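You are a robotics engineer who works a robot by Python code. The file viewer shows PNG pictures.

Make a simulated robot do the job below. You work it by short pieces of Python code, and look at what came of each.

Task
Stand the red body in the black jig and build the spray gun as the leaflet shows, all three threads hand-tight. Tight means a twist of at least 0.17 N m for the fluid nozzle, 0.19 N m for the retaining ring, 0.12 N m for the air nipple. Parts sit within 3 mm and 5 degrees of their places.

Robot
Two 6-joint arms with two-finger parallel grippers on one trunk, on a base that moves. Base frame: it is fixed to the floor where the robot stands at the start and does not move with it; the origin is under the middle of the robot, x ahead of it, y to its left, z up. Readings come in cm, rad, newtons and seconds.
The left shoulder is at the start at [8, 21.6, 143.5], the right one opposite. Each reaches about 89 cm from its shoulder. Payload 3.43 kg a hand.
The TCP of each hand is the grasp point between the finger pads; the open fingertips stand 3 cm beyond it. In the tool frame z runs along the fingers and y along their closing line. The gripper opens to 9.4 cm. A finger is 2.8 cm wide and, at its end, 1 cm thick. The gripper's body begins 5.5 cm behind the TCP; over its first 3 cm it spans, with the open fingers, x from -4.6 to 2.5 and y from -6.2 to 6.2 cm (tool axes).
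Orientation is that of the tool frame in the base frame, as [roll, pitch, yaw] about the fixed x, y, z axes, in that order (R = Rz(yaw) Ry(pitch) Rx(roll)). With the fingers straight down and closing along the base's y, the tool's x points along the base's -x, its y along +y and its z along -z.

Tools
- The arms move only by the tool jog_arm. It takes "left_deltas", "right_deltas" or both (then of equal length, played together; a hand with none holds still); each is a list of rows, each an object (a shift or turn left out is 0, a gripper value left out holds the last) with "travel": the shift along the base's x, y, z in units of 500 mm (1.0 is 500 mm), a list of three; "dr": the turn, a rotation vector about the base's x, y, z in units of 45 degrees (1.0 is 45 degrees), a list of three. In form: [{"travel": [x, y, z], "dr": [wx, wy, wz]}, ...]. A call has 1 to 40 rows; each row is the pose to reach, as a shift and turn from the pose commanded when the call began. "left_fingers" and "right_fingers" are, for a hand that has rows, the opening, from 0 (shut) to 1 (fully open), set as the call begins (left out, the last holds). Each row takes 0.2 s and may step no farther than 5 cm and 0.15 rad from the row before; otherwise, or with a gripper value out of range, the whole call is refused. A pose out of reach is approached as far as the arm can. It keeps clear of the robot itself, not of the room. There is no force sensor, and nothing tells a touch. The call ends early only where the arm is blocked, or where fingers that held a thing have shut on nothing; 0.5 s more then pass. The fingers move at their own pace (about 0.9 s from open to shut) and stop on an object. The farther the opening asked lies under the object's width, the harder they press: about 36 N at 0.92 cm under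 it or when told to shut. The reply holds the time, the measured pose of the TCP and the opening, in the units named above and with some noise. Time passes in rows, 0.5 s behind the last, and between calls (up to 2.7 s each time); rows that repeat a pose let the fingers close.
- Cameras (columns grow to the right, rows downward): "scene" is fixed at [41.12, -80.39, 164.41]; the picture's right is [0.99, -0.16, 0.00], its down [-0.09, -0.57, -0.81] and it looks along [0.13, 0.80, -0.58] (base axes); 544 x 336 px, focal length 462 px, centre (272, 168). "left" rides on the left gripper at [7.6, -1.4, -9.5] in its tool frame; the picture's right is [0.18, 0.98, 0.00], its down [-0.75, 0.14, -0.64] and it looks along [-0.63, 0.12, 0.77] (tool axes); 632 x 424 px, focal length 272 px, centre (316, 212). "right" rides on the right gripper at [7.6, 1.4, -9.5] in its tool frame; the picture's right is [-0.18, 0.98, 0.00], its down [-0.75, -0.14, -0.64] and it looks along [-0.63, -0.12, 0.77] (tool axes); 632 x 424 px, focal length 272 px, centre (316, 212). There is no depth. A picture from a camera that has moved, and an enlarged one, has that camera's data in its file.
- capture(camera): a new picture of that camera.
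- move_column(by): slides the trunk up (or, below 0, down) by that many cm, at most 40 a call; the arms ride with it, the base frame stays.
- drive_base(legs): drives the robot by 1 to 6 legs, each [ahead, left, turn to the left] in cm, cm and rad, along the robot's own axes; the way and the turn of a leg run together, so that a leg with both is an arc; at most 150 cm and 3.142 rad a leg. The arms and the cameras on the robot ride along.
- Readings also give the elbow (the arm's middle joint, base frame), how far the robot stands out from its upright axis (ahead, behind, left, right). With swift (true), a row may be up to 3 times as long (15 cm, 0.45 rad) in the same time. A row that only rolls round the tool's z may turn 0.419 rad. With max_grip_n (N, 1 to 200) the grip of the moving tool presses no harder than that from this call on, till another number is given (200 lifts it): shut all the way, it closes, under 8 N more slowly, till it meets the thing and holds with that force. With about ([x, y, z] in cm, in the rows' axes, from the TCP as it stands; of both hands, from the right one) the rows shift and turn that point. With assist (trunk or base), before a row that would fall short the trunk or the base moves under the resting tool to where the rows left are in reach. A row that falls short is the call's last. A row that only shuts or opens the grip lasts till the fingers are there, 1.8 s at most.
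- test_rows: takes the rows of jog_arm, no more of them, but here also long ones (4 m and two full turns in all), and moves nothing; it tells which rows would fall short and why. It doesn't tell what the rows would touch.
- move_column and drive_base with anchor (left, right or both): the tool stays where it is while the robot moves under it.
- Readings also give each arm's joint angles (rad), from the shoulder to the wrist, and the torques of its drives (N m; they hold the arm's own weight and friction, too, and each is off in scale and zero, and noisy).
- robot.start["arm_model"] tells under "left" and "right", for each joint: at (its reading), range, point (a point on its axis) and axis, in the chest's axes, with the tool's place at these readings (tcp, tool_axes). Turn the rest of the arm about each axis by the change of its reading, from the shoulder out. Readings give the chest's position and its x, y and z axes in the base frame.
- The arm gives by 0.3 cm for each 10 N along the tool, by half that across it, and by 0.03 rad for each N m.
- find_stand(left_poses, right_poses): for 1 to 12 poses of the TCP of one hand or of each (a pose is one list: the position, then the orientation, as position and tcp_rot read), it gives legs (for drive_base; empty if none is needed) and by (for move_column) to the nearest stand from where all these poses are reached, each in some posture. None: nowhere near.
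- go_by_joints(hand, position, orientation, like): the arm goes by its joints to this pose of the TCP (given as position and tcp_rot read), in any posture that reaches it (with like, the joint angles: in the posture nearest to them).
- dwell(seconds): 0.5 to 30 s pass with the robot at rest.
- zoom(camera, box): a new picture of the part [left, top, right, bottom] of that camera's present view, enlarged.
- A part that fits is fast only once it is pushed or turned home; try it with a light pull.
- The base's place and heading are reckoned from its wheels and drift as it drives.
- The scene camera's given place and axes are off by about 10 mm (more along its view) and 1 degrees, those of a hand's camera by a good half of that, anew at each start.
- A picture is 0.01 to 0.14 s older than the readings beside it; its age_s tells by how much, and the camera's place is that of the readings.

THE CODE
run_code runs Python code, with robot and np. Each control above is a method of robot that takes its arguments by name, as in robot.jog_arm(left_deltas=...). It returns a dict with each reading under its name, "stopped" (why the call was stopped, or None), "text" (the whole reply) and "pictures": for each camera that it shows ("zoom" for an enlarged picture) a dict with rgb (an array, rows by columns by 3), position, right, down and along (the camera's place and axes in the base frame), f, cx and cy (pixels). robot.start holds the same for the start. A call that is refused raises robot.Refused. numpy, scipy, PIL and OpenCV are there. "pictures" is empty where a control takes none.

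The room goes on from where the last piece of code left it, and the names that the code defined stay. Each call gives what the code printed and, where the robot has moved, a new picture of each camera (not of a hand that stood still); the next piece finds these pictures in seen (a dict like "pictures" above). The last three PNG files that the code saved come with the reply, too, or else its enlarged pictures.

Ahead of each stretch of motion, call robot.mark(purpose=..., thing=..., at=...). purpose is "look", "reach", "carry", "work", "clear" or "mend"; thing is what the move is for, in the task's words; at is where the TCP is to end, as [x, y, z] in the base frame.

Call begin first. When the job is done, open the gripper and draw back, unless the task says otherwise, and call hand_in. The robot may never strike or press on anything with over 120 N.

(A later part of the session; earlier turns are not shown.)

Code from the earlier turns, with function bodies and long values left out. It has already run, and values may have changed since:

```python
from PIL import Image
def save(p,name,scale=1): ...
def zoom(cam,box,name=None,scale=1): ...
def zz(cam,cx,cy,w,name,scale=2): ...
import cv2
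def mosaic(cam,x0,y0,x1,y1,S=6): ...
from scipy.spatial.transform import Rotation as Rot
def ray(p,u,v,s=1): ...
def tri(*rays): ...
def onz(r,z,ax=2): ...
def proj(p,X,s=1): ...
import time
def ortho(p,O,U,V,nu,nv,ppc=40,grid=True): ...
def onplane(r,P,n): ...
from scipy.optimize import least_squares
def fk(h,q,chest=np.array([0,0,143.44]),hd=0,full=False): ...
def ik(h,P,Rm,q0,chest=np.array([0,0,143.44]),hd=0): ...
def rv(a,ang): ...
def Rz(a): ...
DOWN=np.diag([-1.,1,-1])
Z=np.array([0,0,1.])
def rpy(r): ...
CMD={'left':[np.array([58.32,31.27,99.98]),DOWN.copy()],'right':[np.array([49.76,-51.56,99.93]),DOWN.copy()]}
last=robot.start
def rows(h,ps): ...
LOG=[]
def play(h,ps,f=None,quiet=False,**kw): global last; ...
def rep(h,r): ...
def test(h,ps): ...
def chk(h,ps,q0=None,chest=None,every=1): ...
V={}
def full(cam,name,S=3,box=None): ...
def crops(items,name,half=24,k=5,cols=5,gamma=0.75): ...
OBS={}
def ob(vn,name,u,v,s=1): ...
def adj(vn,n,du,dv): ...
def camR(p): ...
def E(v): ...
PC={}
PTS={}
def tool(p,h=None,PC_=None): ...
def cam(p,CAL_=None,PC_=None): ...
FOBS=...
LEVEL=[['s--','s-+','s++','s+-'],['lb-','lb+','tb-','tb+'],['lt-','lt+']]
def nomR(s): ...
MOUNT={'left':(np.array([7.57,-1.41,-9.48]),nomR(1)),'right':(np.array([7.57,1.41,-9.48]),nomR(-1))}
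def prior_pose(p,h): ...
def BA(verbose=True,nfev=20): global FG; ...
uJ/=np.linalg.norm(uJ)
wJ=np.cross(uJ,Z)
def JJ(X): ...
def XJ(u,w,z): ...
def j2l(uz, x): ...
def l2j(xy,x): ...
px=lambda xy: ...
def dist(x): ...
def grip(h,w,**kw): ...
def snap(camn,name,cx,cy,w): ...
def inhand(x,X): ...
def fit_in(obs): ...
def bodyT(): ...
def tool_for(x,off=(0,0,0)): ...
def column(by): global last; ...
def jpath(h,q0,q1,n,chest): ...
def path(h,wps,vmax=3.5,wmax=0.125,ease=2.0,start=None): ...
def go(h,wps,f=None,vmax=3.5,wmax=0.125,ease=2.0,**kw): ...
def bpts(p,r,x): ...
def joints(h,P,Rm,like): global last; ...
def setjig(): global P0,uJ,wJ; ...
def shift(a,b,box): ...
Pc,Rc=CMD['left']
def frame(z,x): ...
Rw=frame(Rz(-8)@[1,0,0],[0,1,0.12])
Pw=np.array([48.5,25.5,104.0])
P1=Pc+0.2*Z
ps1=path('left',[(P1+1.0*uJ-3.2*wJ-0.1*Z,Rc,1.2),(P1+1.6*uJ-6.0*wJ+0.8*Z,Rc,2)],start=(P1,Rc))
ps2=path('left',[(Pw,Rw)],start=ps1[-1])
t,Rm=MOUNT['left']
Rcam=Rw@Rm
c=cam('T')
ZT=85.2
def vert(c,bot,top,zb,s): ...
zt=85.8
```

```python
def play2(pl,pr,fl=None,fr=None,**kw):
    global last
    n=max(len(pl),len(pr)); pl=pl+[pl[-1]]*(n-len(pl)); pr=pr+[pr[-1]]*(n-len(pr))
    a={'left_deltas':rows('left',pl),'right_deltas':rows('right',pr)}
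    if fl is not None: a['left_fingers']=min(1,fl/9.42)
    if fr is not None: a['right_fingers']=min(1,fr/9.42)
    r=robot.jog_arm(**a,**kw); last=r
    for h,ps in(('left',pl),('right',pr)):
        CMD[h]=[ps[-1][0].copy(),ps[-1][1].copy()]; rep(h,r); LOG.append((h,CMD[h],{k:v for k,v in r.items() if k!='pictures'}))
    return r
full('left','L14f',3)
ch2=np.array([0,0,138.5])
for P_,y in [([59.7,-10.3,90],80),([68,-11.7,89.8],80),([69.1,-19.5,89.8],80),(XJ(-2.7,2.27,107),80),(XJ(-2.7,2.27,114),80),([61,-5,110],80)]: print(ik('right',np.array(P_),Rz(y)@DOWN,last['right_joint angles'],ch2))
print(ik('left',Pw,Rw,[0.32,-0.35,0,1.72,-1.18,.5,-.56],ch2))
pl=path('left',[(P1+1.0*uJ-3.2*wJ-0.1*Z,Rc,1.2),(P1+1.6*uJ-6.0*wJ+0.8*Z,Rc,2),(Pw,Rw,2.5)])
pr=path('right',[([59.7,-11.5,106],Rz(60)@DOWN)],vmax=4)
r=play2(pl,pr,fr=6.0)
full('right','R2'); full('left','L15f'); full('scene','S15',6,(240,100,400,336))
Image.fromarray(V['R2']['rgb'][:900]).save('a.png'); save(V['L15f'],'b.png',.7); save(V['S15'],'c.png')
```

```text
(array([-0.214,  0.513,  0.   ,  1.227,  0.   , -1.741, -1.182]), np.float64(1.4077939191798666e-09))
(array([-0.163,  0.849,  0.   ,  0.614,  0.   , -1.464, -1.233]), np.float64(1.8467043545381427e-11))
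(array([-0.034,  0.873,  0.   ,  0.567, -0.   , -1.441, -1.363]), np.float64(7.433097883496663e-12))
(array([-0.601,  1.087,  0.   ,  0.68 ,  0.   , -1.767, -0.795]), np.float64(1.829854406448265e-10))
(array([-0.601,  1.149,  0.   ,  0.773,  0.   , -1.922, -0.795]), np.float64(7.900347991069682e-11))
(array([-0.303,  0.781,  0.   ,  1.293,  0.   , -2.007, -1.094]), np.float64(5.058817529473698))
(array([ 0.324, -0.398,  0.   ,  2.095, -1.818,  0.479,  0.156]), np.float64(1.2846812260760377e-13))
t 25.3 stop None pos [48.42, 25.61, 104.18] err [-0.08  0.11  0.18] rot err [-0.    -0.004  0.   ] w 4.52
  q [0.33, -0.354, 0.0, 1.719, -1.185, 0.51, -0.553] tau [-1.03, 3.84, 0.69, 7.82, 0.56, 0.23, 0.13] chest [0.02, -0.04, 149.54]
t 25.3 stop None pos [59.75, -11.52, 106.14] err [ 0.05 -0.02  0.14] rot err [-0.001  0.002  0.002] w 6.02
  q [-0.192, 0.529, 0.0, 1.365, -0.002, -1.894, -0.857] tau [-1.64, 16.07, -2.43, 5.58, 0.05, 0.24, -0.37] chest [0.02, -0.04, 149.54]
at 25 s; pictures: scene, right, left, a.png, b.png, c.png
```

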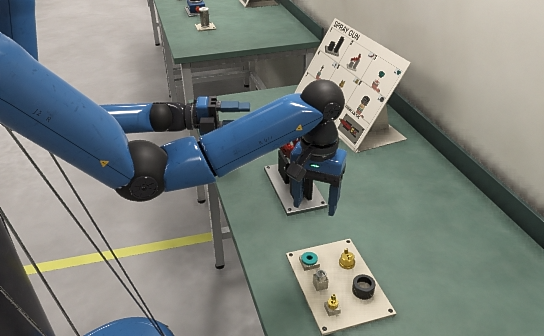

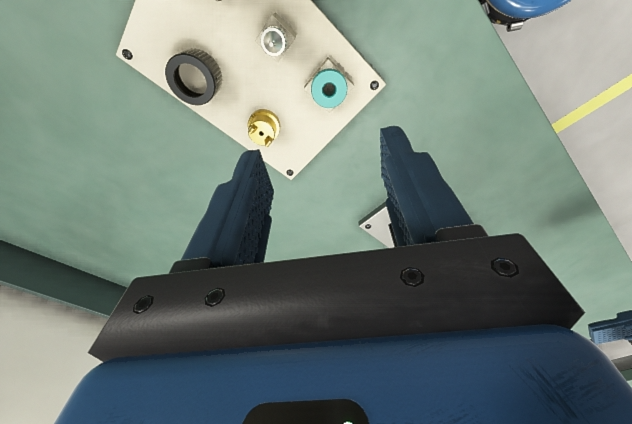

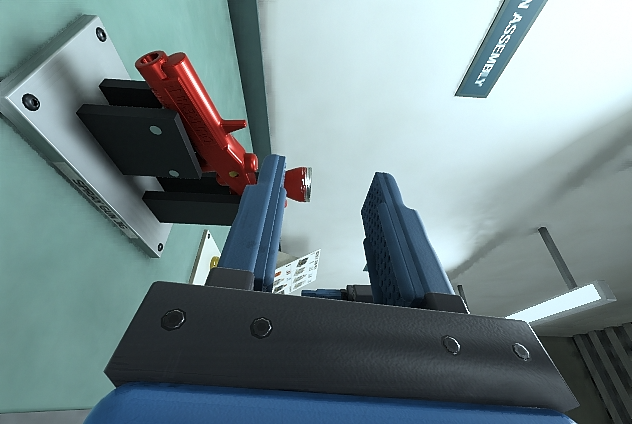

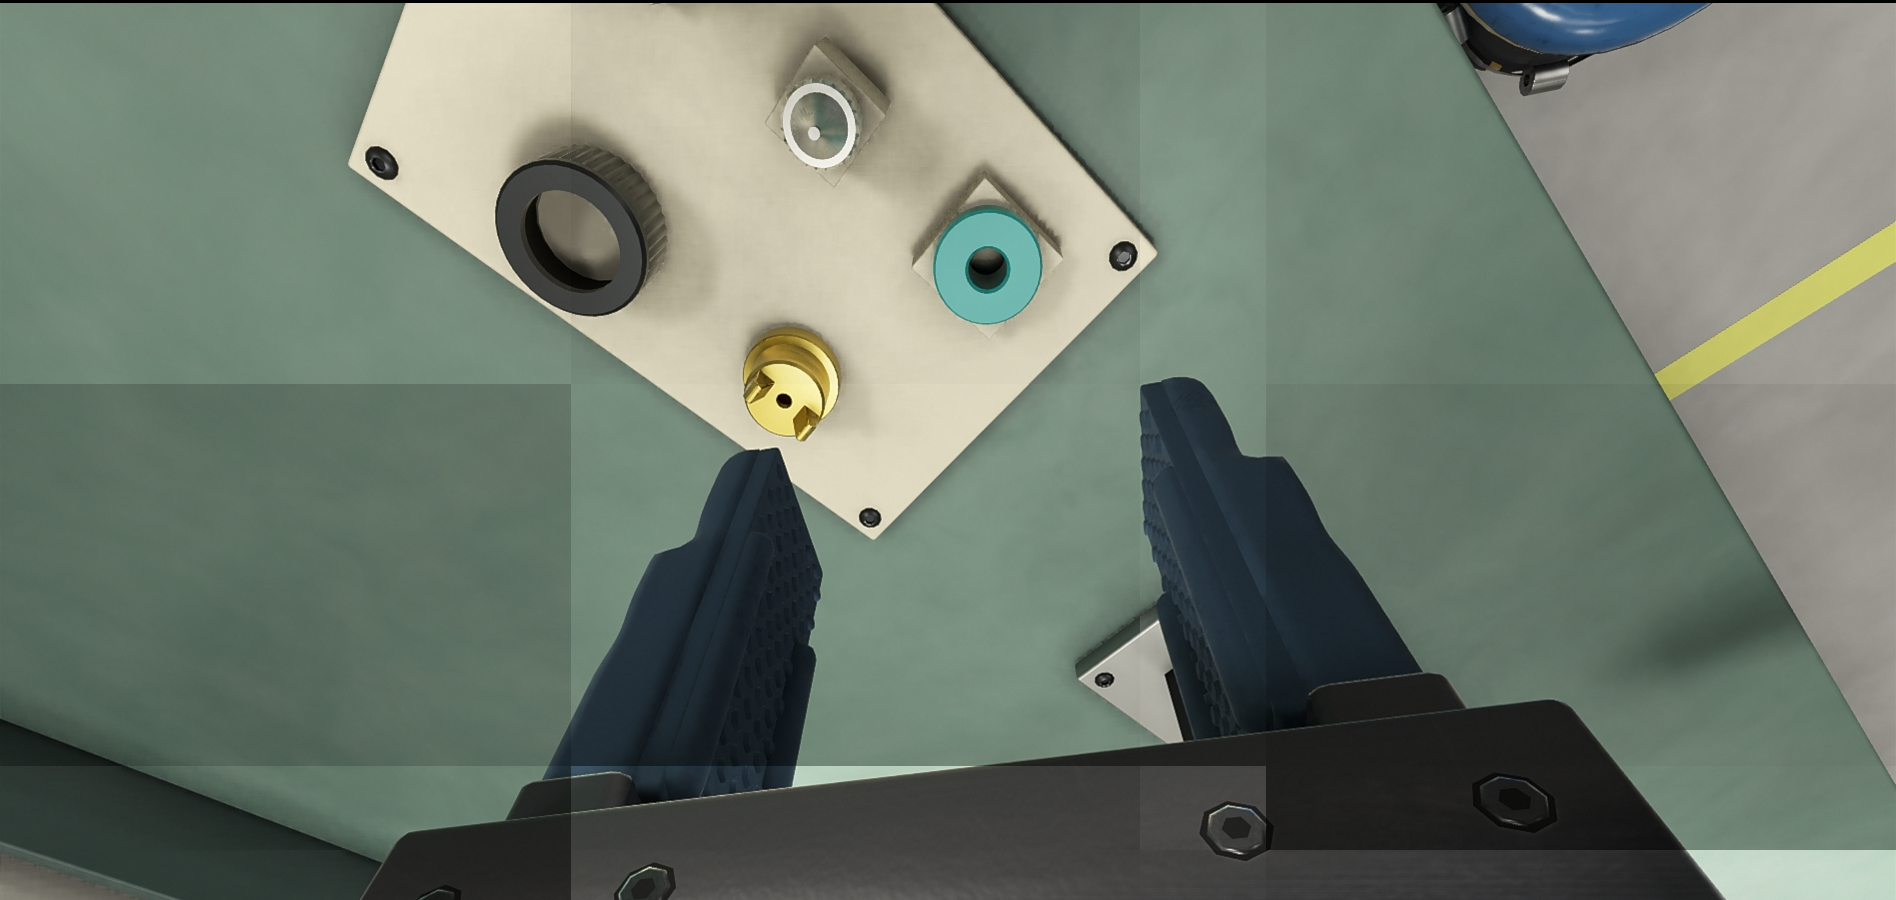

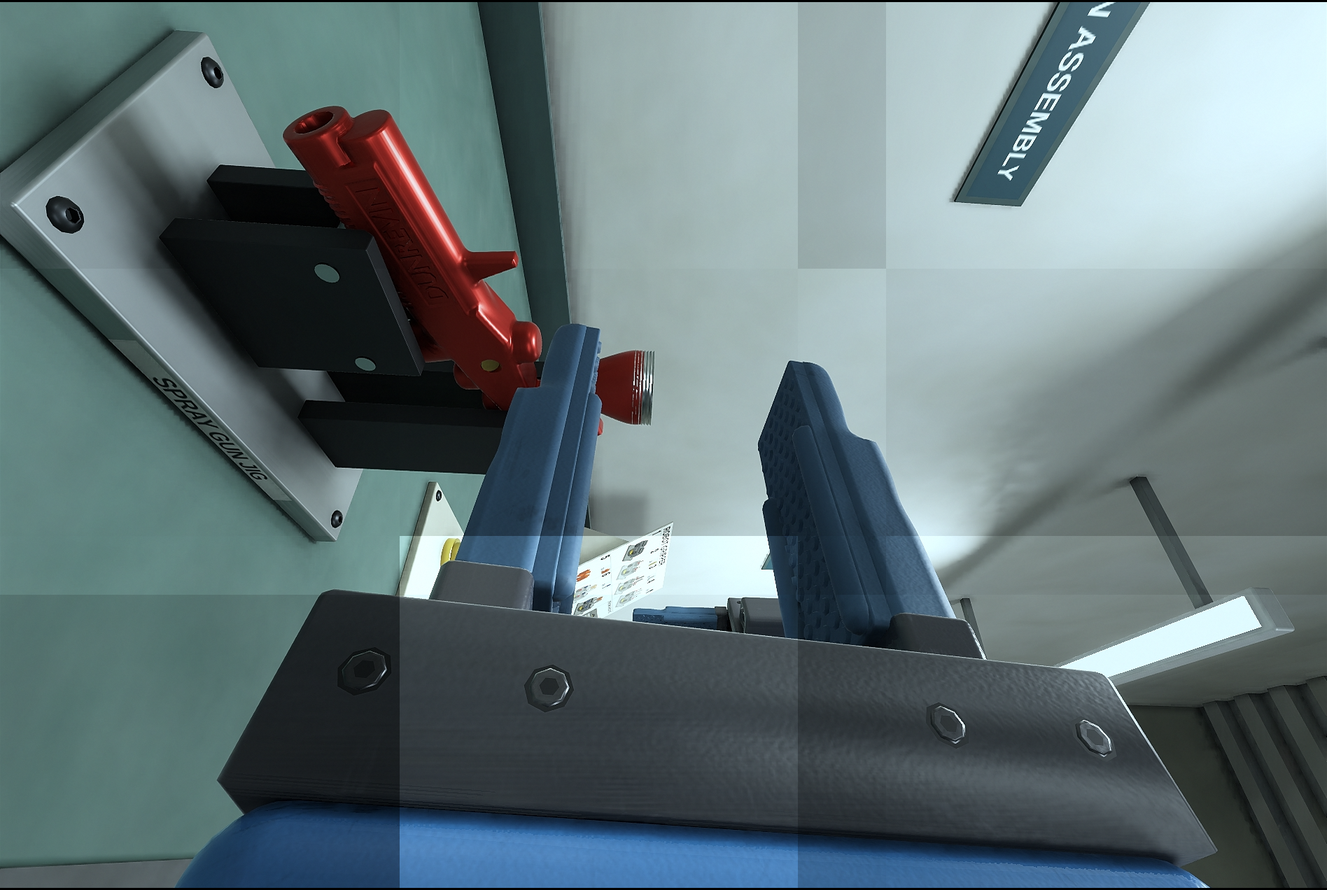

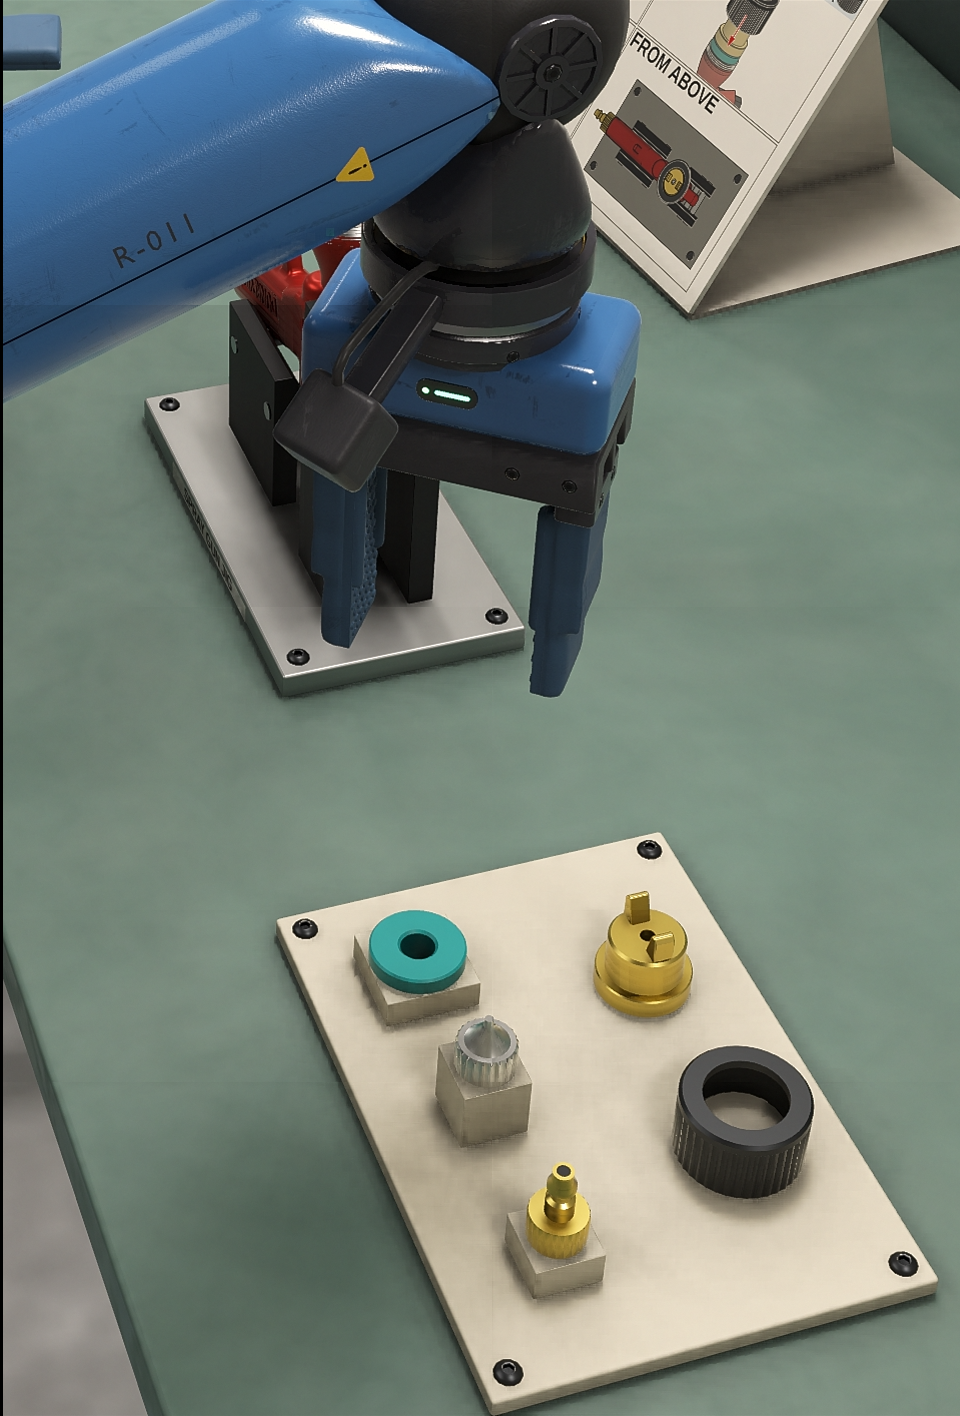

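```python
robot.mark(purpose='reach',thing='teal baffle',at=[59.7,-10.3,90.2])
snap('left','L15z',315,186,105)
def column(by,anchor=None):
    global last
    r=robot.move_column(by=by,**({'anchor':anchor} if anchor else {})); last=r
    for h in CMD:
        if anchor not in (h,'both'): CMD[h][0]=CMD[h][0]+[0,0,by]
        rep(h,r)
column(-10.5,'left')
full('right','R3'); full('left','L16f'); full('scene','S16',6,(240,100,400,336)); snap('left','L16z',315,186,105)
Image.fromarray(V['R3']['rgb'][:900]).save('a.png'); save(V['S16'],'c.png')
```

```text
t 27.4 stop None pos [48.45, 25.56, 104.2] err [-0.05  0.06  0.2 ] rot err [ 0.    -0.002  0.001] w 4.52
  q [0.328, -0.4, 0.0, 2.087, -1.794, 0.48, 0.134] tau [-1.01, 3.83, 0.69, 8.59, 0.61, -0.6, 0.1] chest [0.06, 0.02, 138.94]
t 27.4 stop None pos [59.84, -11.48, 95.56] err [0.14 0.02 0.06] rot err [-0.001  0.002  0.002] w 6.02
  q [-0.192, 0.531, 0.0, 1.363, -0.002, -1.894, -0.857] tau [-1.09, 16.77, -2.12, 5.37, 0.05, 0.21, -0.42] chest [0.06, 0.02, 138.94]
at 27 s; pictures: scene, right, a.png, c.png
```

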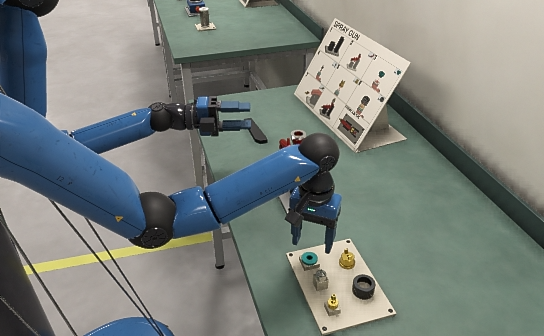

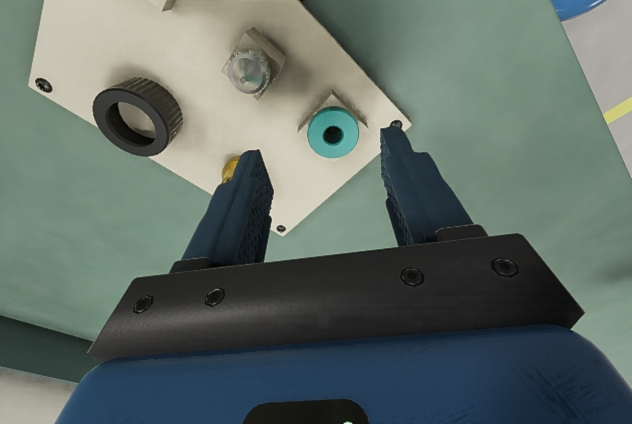

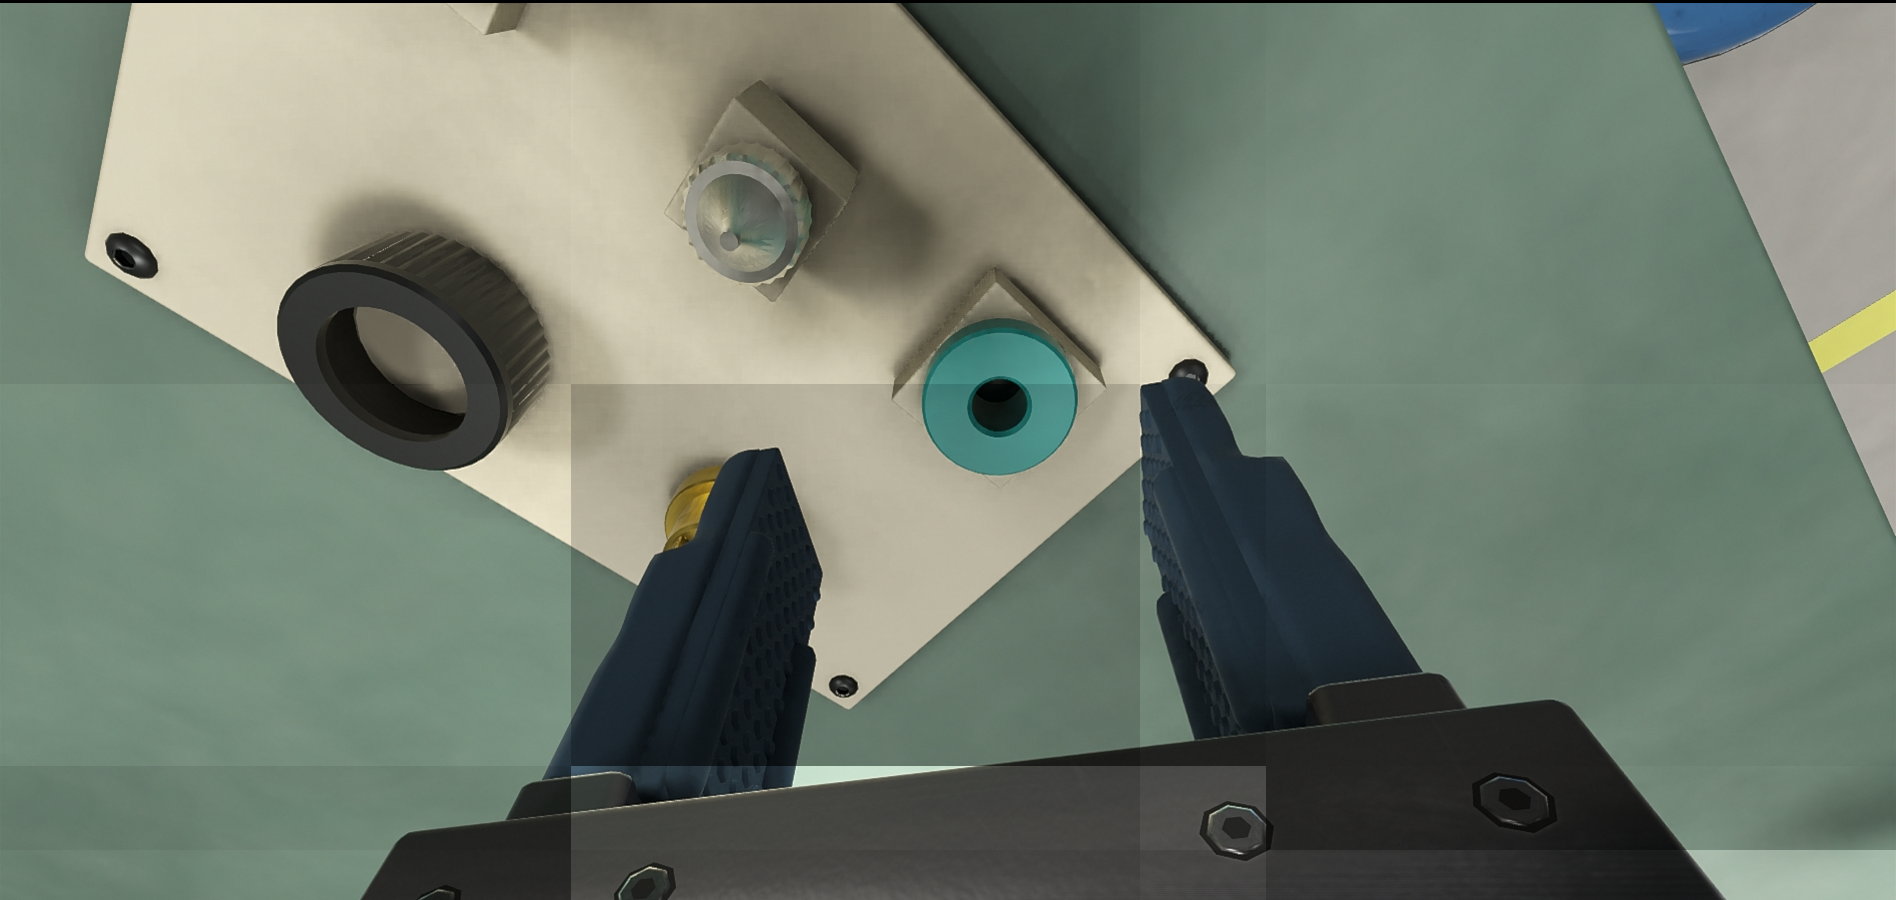

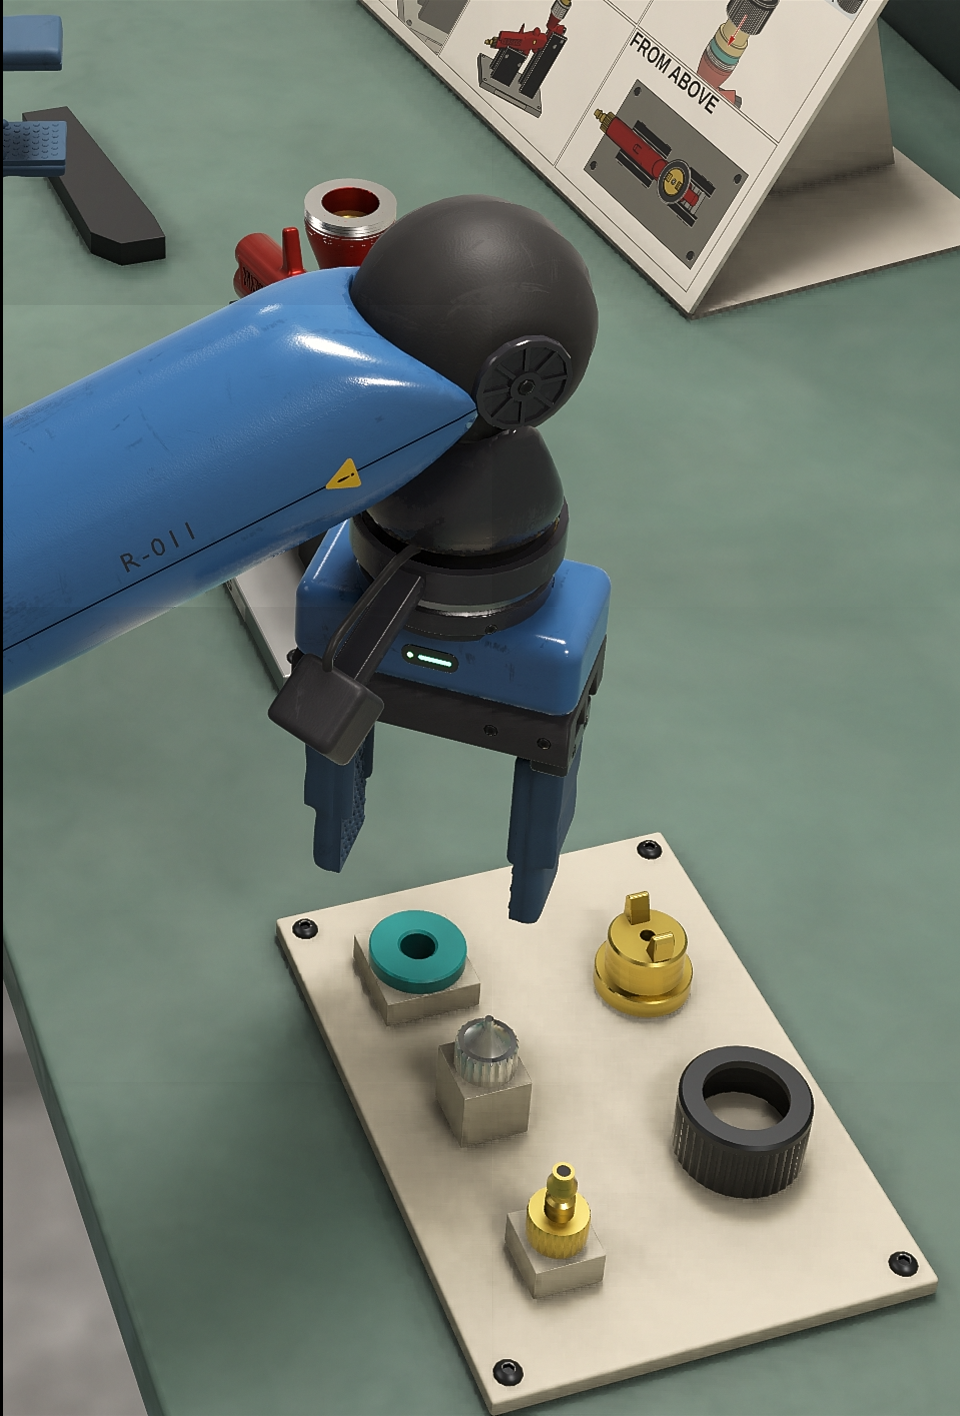

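```python
new=[]
def obs(vn,lst,s=1,off=(0,0)):
    for n,u,v in lst: ob(vn,n,u+off[0],v+off[1],s); new.append((vn,n))
obs('S15',[('t-+',305,926),('t++',650,846),('t+-',904,1260),('t--',508,1369),('baf',418,944),('noz',489,1019),('cap',647,935),('nip',563,1170),('s--',298,654),('s+-',497,612)])
obs('R2',[('t-+',1124,257),('t++',870,519),('t+-',379,163),('baf',987,269),('noz',813,133),('cap',784,400),('s--',1105,681)])
obs('R3',[('t++',843,689),('t+-',124,257),('baf',999,407),('noz',729,241)])
obs('R1',[('t--',1147,167),('nip',1329,268)],1,(500,200))
obs('L15f',[('s++',216,71),('s-+',69,213),('s--',339,519),('pinD',327,273),('pinC',365,364),('lb+',160,238),('tb+',298,416),('tb-',335,467),('lb-',256,367)],.7)
crops([(v,*OBS[v,n],n) for v,n in new],'a.png',half=20,cols=7)
nf=[('R2',1,1,1141,385),('R2',1,-1,778,448),('R2',-1,-1,822,573),('R1',1,1,1248,367),('R1',-1,1,1240,513),('R1',1,-1,685,464),('R1',-1,-1,738,587),('S15',1,1,347,648),('S15',-1,1,363,621),('S15',1,-1,531,693),('S16',1,1,338,872),('S16',1,-1,509,919)]
crops([(v,a,b,f'{sx},{sy}') for v,sx,sy,a,b in nf],'b.png',half=20,cols=6,gamma=.6)
```

```text
at 27 s; pictures: a.png, b.png
```

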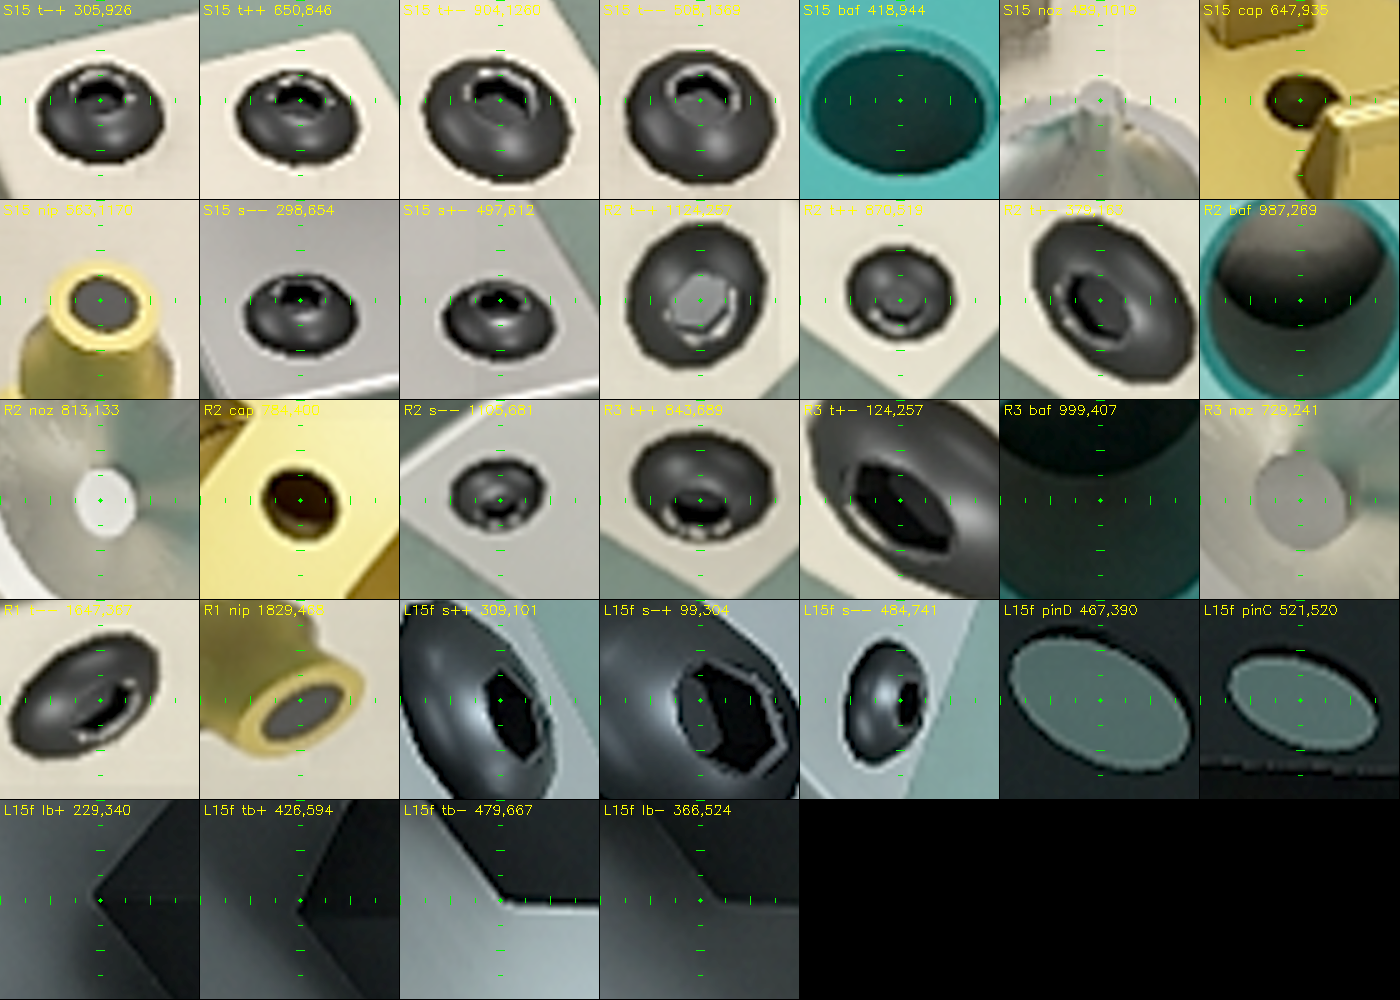

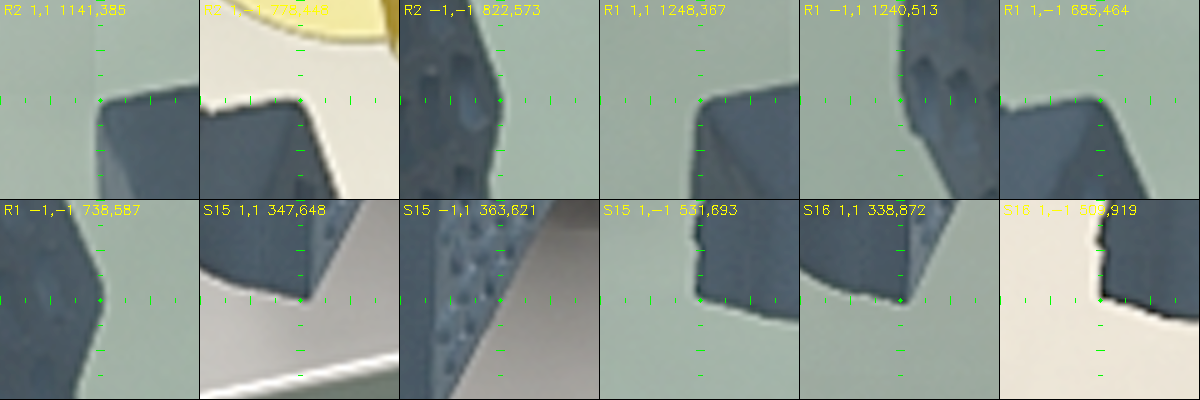

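```python
for a in [('S15','t-+',0,-.8),('S15','t+-',0,-.7),('S15','t--',.5,-1.2),('S15','noz',0,-.7),('S15','cap',.7,.3),('S15','nip',.7,.7),('S15','baf',0,.3),('S15','s--',0,-.5),('S15','s+-',-.5,.5),
 ('R2','t-+',0,1.2),('R2','t++',0,.7),('R2','t+-',-1,1.3),('R2','baf',.5,.5),('R2','noz',1,.7),('R2','cap',0,.7),('R2','s--',0,1),('R3','t++',0,1.2),('R3','t+-',0,1.3),('R3','baf',.3,0),('R1','t--',1,1.3),('R1','nip',.7,2.3),
 ('L15f','s++',3,3),('L15f','s-+',6,3.5),('L15f','s--',1,.5),('L15f','pinD',0,1),('L15f','pinC',1,.7),('L15f','lb+',-1.5,0),('L15f','tb+',-.5,2),('L15f','tb-',1,1),('L15f','lb-',4.5,1)]: adj(*a)
for i,(du,dv) in {0:(-.3,0),1:(0,0),2:(0,0),3:(-.5,0),4:(.5,0),5:(-.5,-.7),6:(1,-1),7:(1.7,0),9:(-1,-1),10:(1.3,.5),11:(0,-.5)}.items():
    v,sx,sy,a,b=nf[i]; FOBS.append((v,'right',sx,sy,a+du,b+dv))
LEVEL.append(['t-+','t++','t+-','t--'])
t=time.time(); sd=BA(); setjig(); print(time.time()-t)
for n in ['baf','noz','cap','nip','t-+','t++','t+-','t--']: print(n,PTS[n],sd[n])
def terr(vn,h=None):
    p=V[vn]; h=h or p['cam']; P,Rm=tool(p,h); Pc,Rc=p['cmd'][h]
    print(vn,'BA',P-Pc,np.degrees(Rot.from_matrix(Rm@Rc.T).as_rotvec()),'read',p['read'][h+'_position']-Pc)
for vn in ['R1','R2','R3','L15f']: terr(vn)
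def circ(C,n,r,k=72,a0=0,a1=360):
    n=np.array(n,float); n/=np.linalg.norm(n); e1=np.array([1.,0,0]); e1=e1-(e1@n)*n; e1/=np.linalg.norm(e1); e2=np.cross(n,e1)
    a=np.radians(np.linspace(a0,a1,k,endpoint=False)); return np.array(C)+r*(np.cos(a)[:,None]*e1+np.sin(a)[:,None]*e2)
def overlay(vn,curves,C,size=3.2,out=420,gamma=.8,rot=0):
    c=cam(vn); uv=proj(c,C)[0]; half=size*c['f']/((np.array(C)-c['position'])@c['along']); k=out/(2*half)
    M=np.array([[k,0,(half-uv[0]+.5)*k-.5],[0,k,(half-uv[1]+.5)*k-.5]])
    t=cv2.warpAffine(c['rgb'],M,(out,out),flags=cv2.INTER_CUBIC); t=(255*(t/255.)**gamma).astype(np.uint8)
    cols=[(255,0,255),(0,255,0),(255,128,0),(0,128,255)]
    for i,X in enumerate(curves):
        for p in (proj(c,X)-uv+half)*k-.5: cv2.circle(t,(int(round(p[0])),int(round(p[1]))),1,cols[i%4],-1)
    t=np.ascontiguousarray(np.rot90(t,rot)); cv2.putText(t,vn,(3,14),0,.5,(255,255,0),1); return t
def sheet(tiles,name,cols=3):
    tiles=list(tiles)
    while len(tiles)%cols: tiles.append(tiles[0]*0)
    Image.fromarray(np.vstack([np.hstack(tiles[i:i+cols]) for i in range(0,len(tiles),cols)])).save(name)
B=PTS['baf']; N=PTS['noz']
sheet([overlay(v,[circ(B,Z,1.78),circ(B,Z,.74,36),circ(B-.65*Z,Z,1.81)],B,2.6) for v in ['R2','R3','S15']]+[overlay(v,[circ(N-1.3*Z,Z,1.0,36),circ(N-2.6*Z,Z,1.12,36)],N-1.5*Z,2.2) for v in ['R2','R3','S15']],'a.png')
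BAR=tri(ray(cam('S16'),350.5,202),ray(cam('L15f'),653,388,.7)); print(BAR,JJ(BAR[0])); BAR=BAR[0]
sheet([overlay(v,[circ(BAR,Z,1.8),circ(BAR,Z,1.15,36)],BAR,2.6,rot=v[0]=='L') for v in ['S16','L15z','L16z']],'b.png')
```

```text
J0 labB(1.9,-0.6) rms 0.65
L1  rms 0.63
L10f  rms 0.50
L11f s++(0.1,1.8) lb+(-1.3,-1.8) rms 0.94
L15f  rms 0.40
L2 labA(-3.2,0.3) rms 1.26
LB  rms 0.54
LJ  rms 0.38
R1  rms 0.17
R2 s--(151.9,-106.7) rms 49.61
R3  rms 0.11
S15  rms 0.40
F L1 -1 1 [ 0.7 -1.8];
cost 473.875247643457 FG [1.358 0.074 2.946]
left [ 0.496 -0.626  0.152] [ 0.405 -0.152 -0.067] sd [0.021 0.019 0.024] [0.065 0.052 0.05 ]
right [-0.252 -0.34  -0.364] [-0.371 -0.161 -0.432] sd [0.035 0.036 0.045] [0.136 0.12  0.078]
scene [-0.726  1.459 -1.223] [-0.39   0.007  0.072] sd [0.167 0.105 0.237] [0.072 0.073 0.087]
jig [59.475 17.941 86.257] [-0.137  0.991  0.   ] [-0.616  2.276 86.474]
2.8839097023010254
baf [ 59.619 -10.465  87.772] [0.037 0.054 0.09 ]
noz [ 60.533 -16.849  90.716] [0.033 0.037 0.065]
cap [ 67.892 -11.77   88.208] [0.054 0.062 0.088]
nip [ 61.402 -23.314  90.476] [0.067 0.117 0.148]
t-+ [56.061 -7.307 86.061] [0.036 0.058 0.07 ]
t++ [70.092 -5.319 86.058] [0.058 0.071 0.07 ]
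t+- [ 72.917 -25.274  86.06 ] [0.063 0.064 0.068]
t-- [ 58.862 -27.259  86.06 ] [0.044 0.064 0.07 ]
R1 BA [-0.     0.045 -0.024] [0.001 0.07  0.005] read [-0.02  0.15 -0.06]
R2 BA [ 0.057 -0.042  0.054] [-0.082  0.001  0.093] read [ 0.05 -0.02  0.14]
R3 BA [0.077 0.003 0.068] [-0.057  0.032  0.04 ] read [0.14 0.02 0.06]
L15f BA [-0.067  0.171  0.104] [-0.138 -0.068  0.023] read [-0.08  0.11  0.18]
(array([ 62.029,  15.711, 103.488]), [0.033, 0.033]) [ -2.56    2.223 103.488]
at 27 s; pictures: a.png, b.png
```

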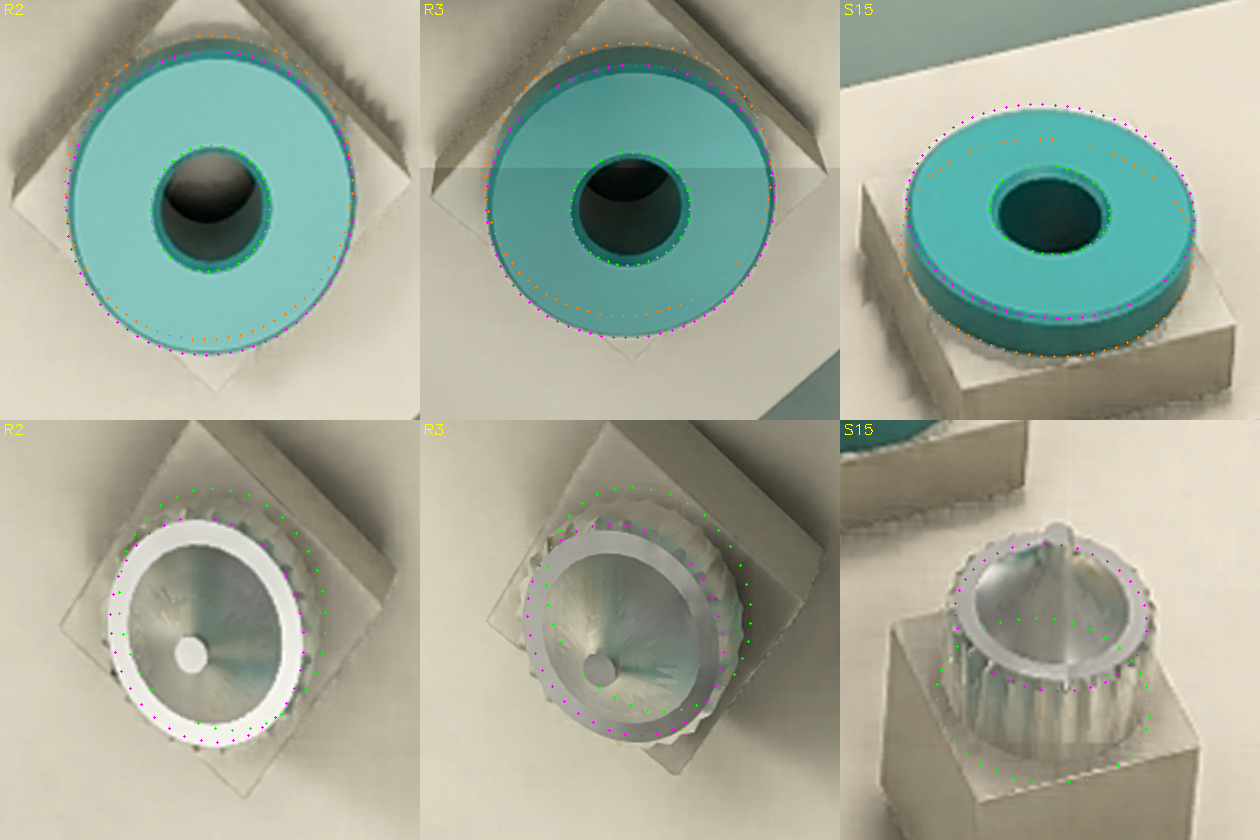

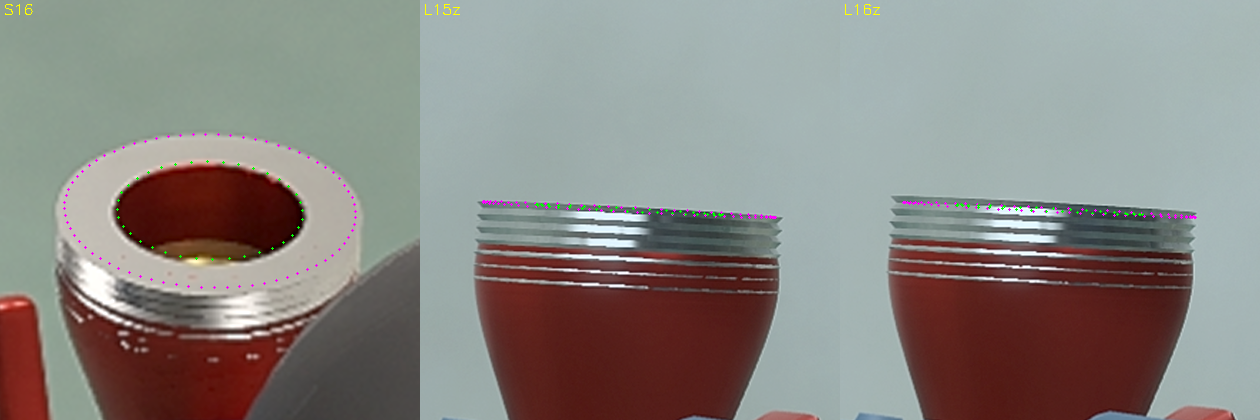

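```python
OBS['R2','s+-']=OBS.pop(('R2','s--'))
def transfer(src,dst,names=None,hw=14,m=14,minc=.8,plane=None):
    a,b=cam(src),cam(dst); A=cv2.cvtColor(a['rgb'],cv2.COLOR_RGB2GRAY).astype(np.float32); Bm=cv2.cvtColor(b['rgb'],cv2.COLOR_RGB2GRAY).astype(np.float32); out={}
    for v,n in list(OBS):
        if v!=src or (names and n not in names): continue
        X=PTS[n]; ub=proj(b,X)[0]
        if not(hw+m<ub[0]<Bm.shape[1]-hw-m-1 and hw+m<ub[1]<Bm.shape[0]-hw-m-1): continue
        nrm=(X-a['position']) if plane is None else plane
        src_pts=np.float32([proj(a,onplane(ray(b,*(ub+d)),X,nrm))[0] for d in [(0,0),(5,0),(0,5)]]); src_pts+=np.float32(OBS[src,n]-src_pts[0])
        M=cv2.getAffineTransform(src_pts-.5,np.float32([(hw,hw),(hw+5,hw),(hw,hw+5)])-.5)
        T_=cv2.warpAffine(A,M,(2*hw,2*hw),flags=cv2.INTER_CUBIC); i0,j0=np.round(ub).astype(int)
        res=cv2.matchTemplate(Bm[j0-hw-m:j0+hw+m,i0-hw-m:i0+hw+m],T_,cv2.TM_CCOEFF_NORMED); _,mx,_,(i,j)=cv2.minMaxLoc(res)
        if mx<minc or min(i,j)<1 or max(i,j)>2*m-1: continue
        sp=lambda a,b,c:(a-c)/(2*(a-2*b+c))
        out[n]=np.array([i0+i-m+sp(*res[j,i-1:i+2]),j0+j-m+sp(*res[j-1:j+2,i])]); OBS[dst,n]=out[n]
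    print(dst,{n:np.round(out[n]-proj(b,PTS[n])[0],1).tolist() for n in out}); return out
transfer('L15f','L16f')
sd=BA(); setjig()
for n in ['baf','noz','cap','nip','t-+']: print(n,PTS[n],sd[n])
for vn in ['R1','R2','R3','L15f','L16f']: terr(vn)
print('ped',tri(ray(cam('R3'),892,398),ray(cam('S15'),480,981)),tri(ray(cam('R3'),1106,387),ray(cam('S15'),353.5,934)),tri(ray(cam('R3'),997,281),ray(cam('S15'),388,1003)))
print('nozped',tri(ray(cam('R3'),665,212),ray(cam('S15'),532,1079)),tri(ray(cam('R3'),735,99),ray(cam('S15'),464,1094)))
BAR=tri(ray(cam('S16'),350.5,202),ray(cam('L15f'),653,388,.7)); print(BAR,JJ(BAR[0])); BAR=BAR[0]
B=PTS['baf']
sheet([overlay(v,[circ(B,Z,1.70),circ(B,Z,.74,36),circ(B-.62*Z,Z,1.78)],B,2.6) for v in ['R2','R3','S15']]+[overlay(v,[circ(BAR,Z,1.87),circ(BAR,Z,1.15,36)],BAR,2.6,rot=v[0]=='L') for v in ['S16','L15z','L16z']],'b.png')
```

```text
L16f {'s++': [3.6, -4.0], 's-+': [3.7, -5.9], 's--': [0.3, -3.1], 'pinD': [2.7, -4.0], 'pinC': [2.3, -3.6], 'lb+': [2.7, -4.3], 'tb+': [1.8, -4.1], 'tb-': [1.3, -2.7], 'lb-': [2.7, -3.1]}
J0 labB(2.0,-0.6) rms 0.63
L1  rms 0.65
L10f  rms 0.52
L11f s++(0.2,1.9) lb+(-1.4,-1.8) rms 0.94
L15f  rms 0.35
L16f  rms 0.35
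L2 labA(-3.1,0.2) rms 1.24
LB  rms 0.54
LJ  rms 0.41
R1  rms 0.17
R2  rms 0.22
R3  rms 0.09
S15  rms 0.24
F L1 -1 1 [ 0.7 -1.8];F R1 -1 1 [-0.6 -1.6];
cost 73.48286749416482 FG [1.358 0.075 2.94 ]
left [ 0.495 -0.623  0.146] [ 0.401 -0.157 -0.102] sd [0.02  0.018 0.023] [0.061 0.049 0.049]
right [-0.234 -0.319 -0.362] [-0.466 -0.24  -0.371] sd [0.032 0.034 0.044] [0.121 0.11  0.075]
scene [-0.697  1.428 -1.154] [-0.406 -0.005  0.056] sd [0.163 0.103 0.234] [0.071 0.072 0.086]
jig [59.479 17.937 86.266] [-0.137  0.991  0.   ] [-0.613  2.278 86.482]
baf [ 59.662 -10.434  87.735] [0.036 0.048 0.088]
noz [ 60.558 -16.84   90.702] [0.033 0.034 0.064]
cap [ 67.928 -11.771  88.22 ] [0.052 0.054 0.084]
nip [ 61.427 -23.339  90.5  ] [0.066 0.115 0.147]
t-+ [56.103 -7.278 86.057] [0.035 0.051 0.065]
R1 BA [-0.013  0.052 -0.025] [0.008 0.086 0.033] read [-0.02  0.15 -0.06]
R2 BA [ 0.074 -0.046  0.061] [-0.063 -0.009  0.042] read [ 0.05 -0.02  0.14]
R3 BA [0.098 0.009 0.067] [-0.062  0.025  0.049] read [0.14 0.02 0.06]
L15f BA [-0.057  0.179  0.114] [-0.129 -0.088  0.024] read [-0.08  0.11  0.18]
L16f BA [-0.023  0.117  0.131] [-0.147 -0.016  0.017] read [-0.05  0.06  0.2 ]
ped (array([ 61.631, -12.004,  87.124]), [0.018, 0.018]) (array([57.602, -8.952, 87.068]), [0.02, 0.02]) (array([ 58.104, -12.484,  87.11 ]), [0.013, 0.013])
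nozped (array([ 61.916, -17.886,  88.524]), [0.035, 0.035]) (array([ 59.46 , -18.2  ,  88.594]), [0.005, 0.005])
(array([ 62.037,  15.713, 103.502]), [0.029, 0.029]) [ -2.554   2.228 103.502]
at 27 s; pictures: b.png
```

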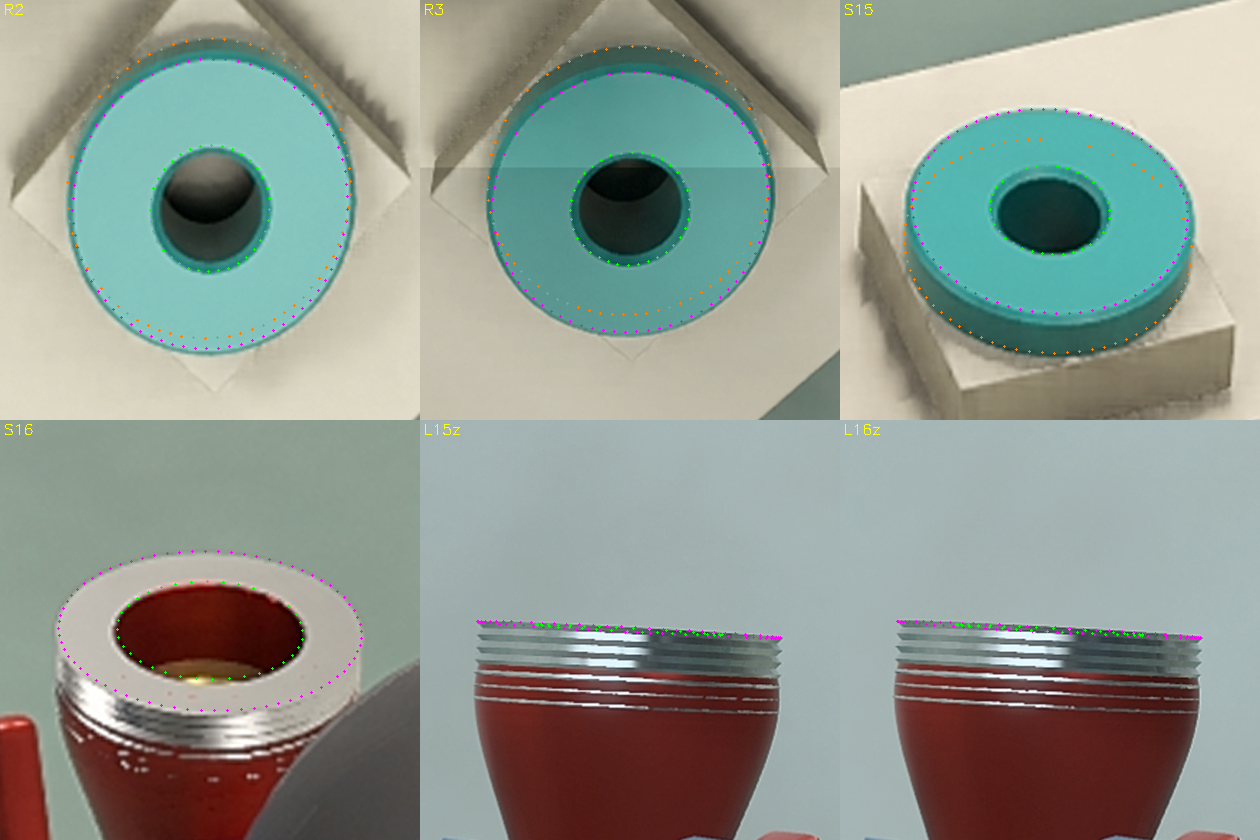

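```python
RY=lambda y: Rz(y)@DOWN
Pb=np.array([59.66,-10.43,90.2])-[0.06,0,0.04]
r=go('right',[(Pb+1.5*Z,RY(80),2.0),(Pb,RY(80),1.0)],f=4.8)
full('right','R4'); snap('scene','S17',315,262,90)
transfer('R3','R4',plane=Z,hw=18); transfer('R2','R4',names=['cap','t-+','s+-'],plane=Z,hw=16)
def pnp(vn,verbose=True):
    p=V[vn]; key=(p['cam'],p['read']['clock']); ns=[n for v,n in OBS if v==vn]
    def f(x):
        e=(proj(cam(vn,None,{key:x}),np.array([PTS[n] for n in ns]))-np.array([OBS[vn,n] for n in ns])).ravel()
        return np.r_[e/(1+(e/2.5)**2)**.25,x/[.05,.05,.05,.0015,.0015,.0015]]
    s=least_squares(f,np.zeros(6)); PC[key]=s.x
    if verbose: terr(vn); print(np.round(s.fun[:-6],1))
pnp('R4'); P,Rm=tool(V['R4']); print('baffle in tool',Rm.T@(PTS['baf']-P))
Image.fromarray(V['R4']['rgb'][:900]).save('a.png'); save(V['S17'],'b.png',2)
```

```text
t 29.1 stop None pos [59.63, -10.48, 90.32] err [ 0.03 -0.05  0.16] rot err [-0.002  0.004 -0.004] w 4.81
  q [-0.213, 0.513, 0.0, 1.225, -0.003, -1.742, -1.18] tau [-1.27, 15.81, -2.28, 5.88, 0.03, 0.31, -0.36] chest [0.06, 0.02, 138.96]
R4 {'baf': [-4.5, -13.2]}
R4 {'cap': [5.2, -3.0]}
R4 BA [-0.03   0.005  0.163] [-0.09   0.144 -0.196] read [ 0.03 -0.05  0.16]
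[ 2.9  4.7 -2.5 -0.8]
baffle in tool [-0.013 -0.097  2.588]
at 29 s; pictures: scene, right, a.png, b.png
```

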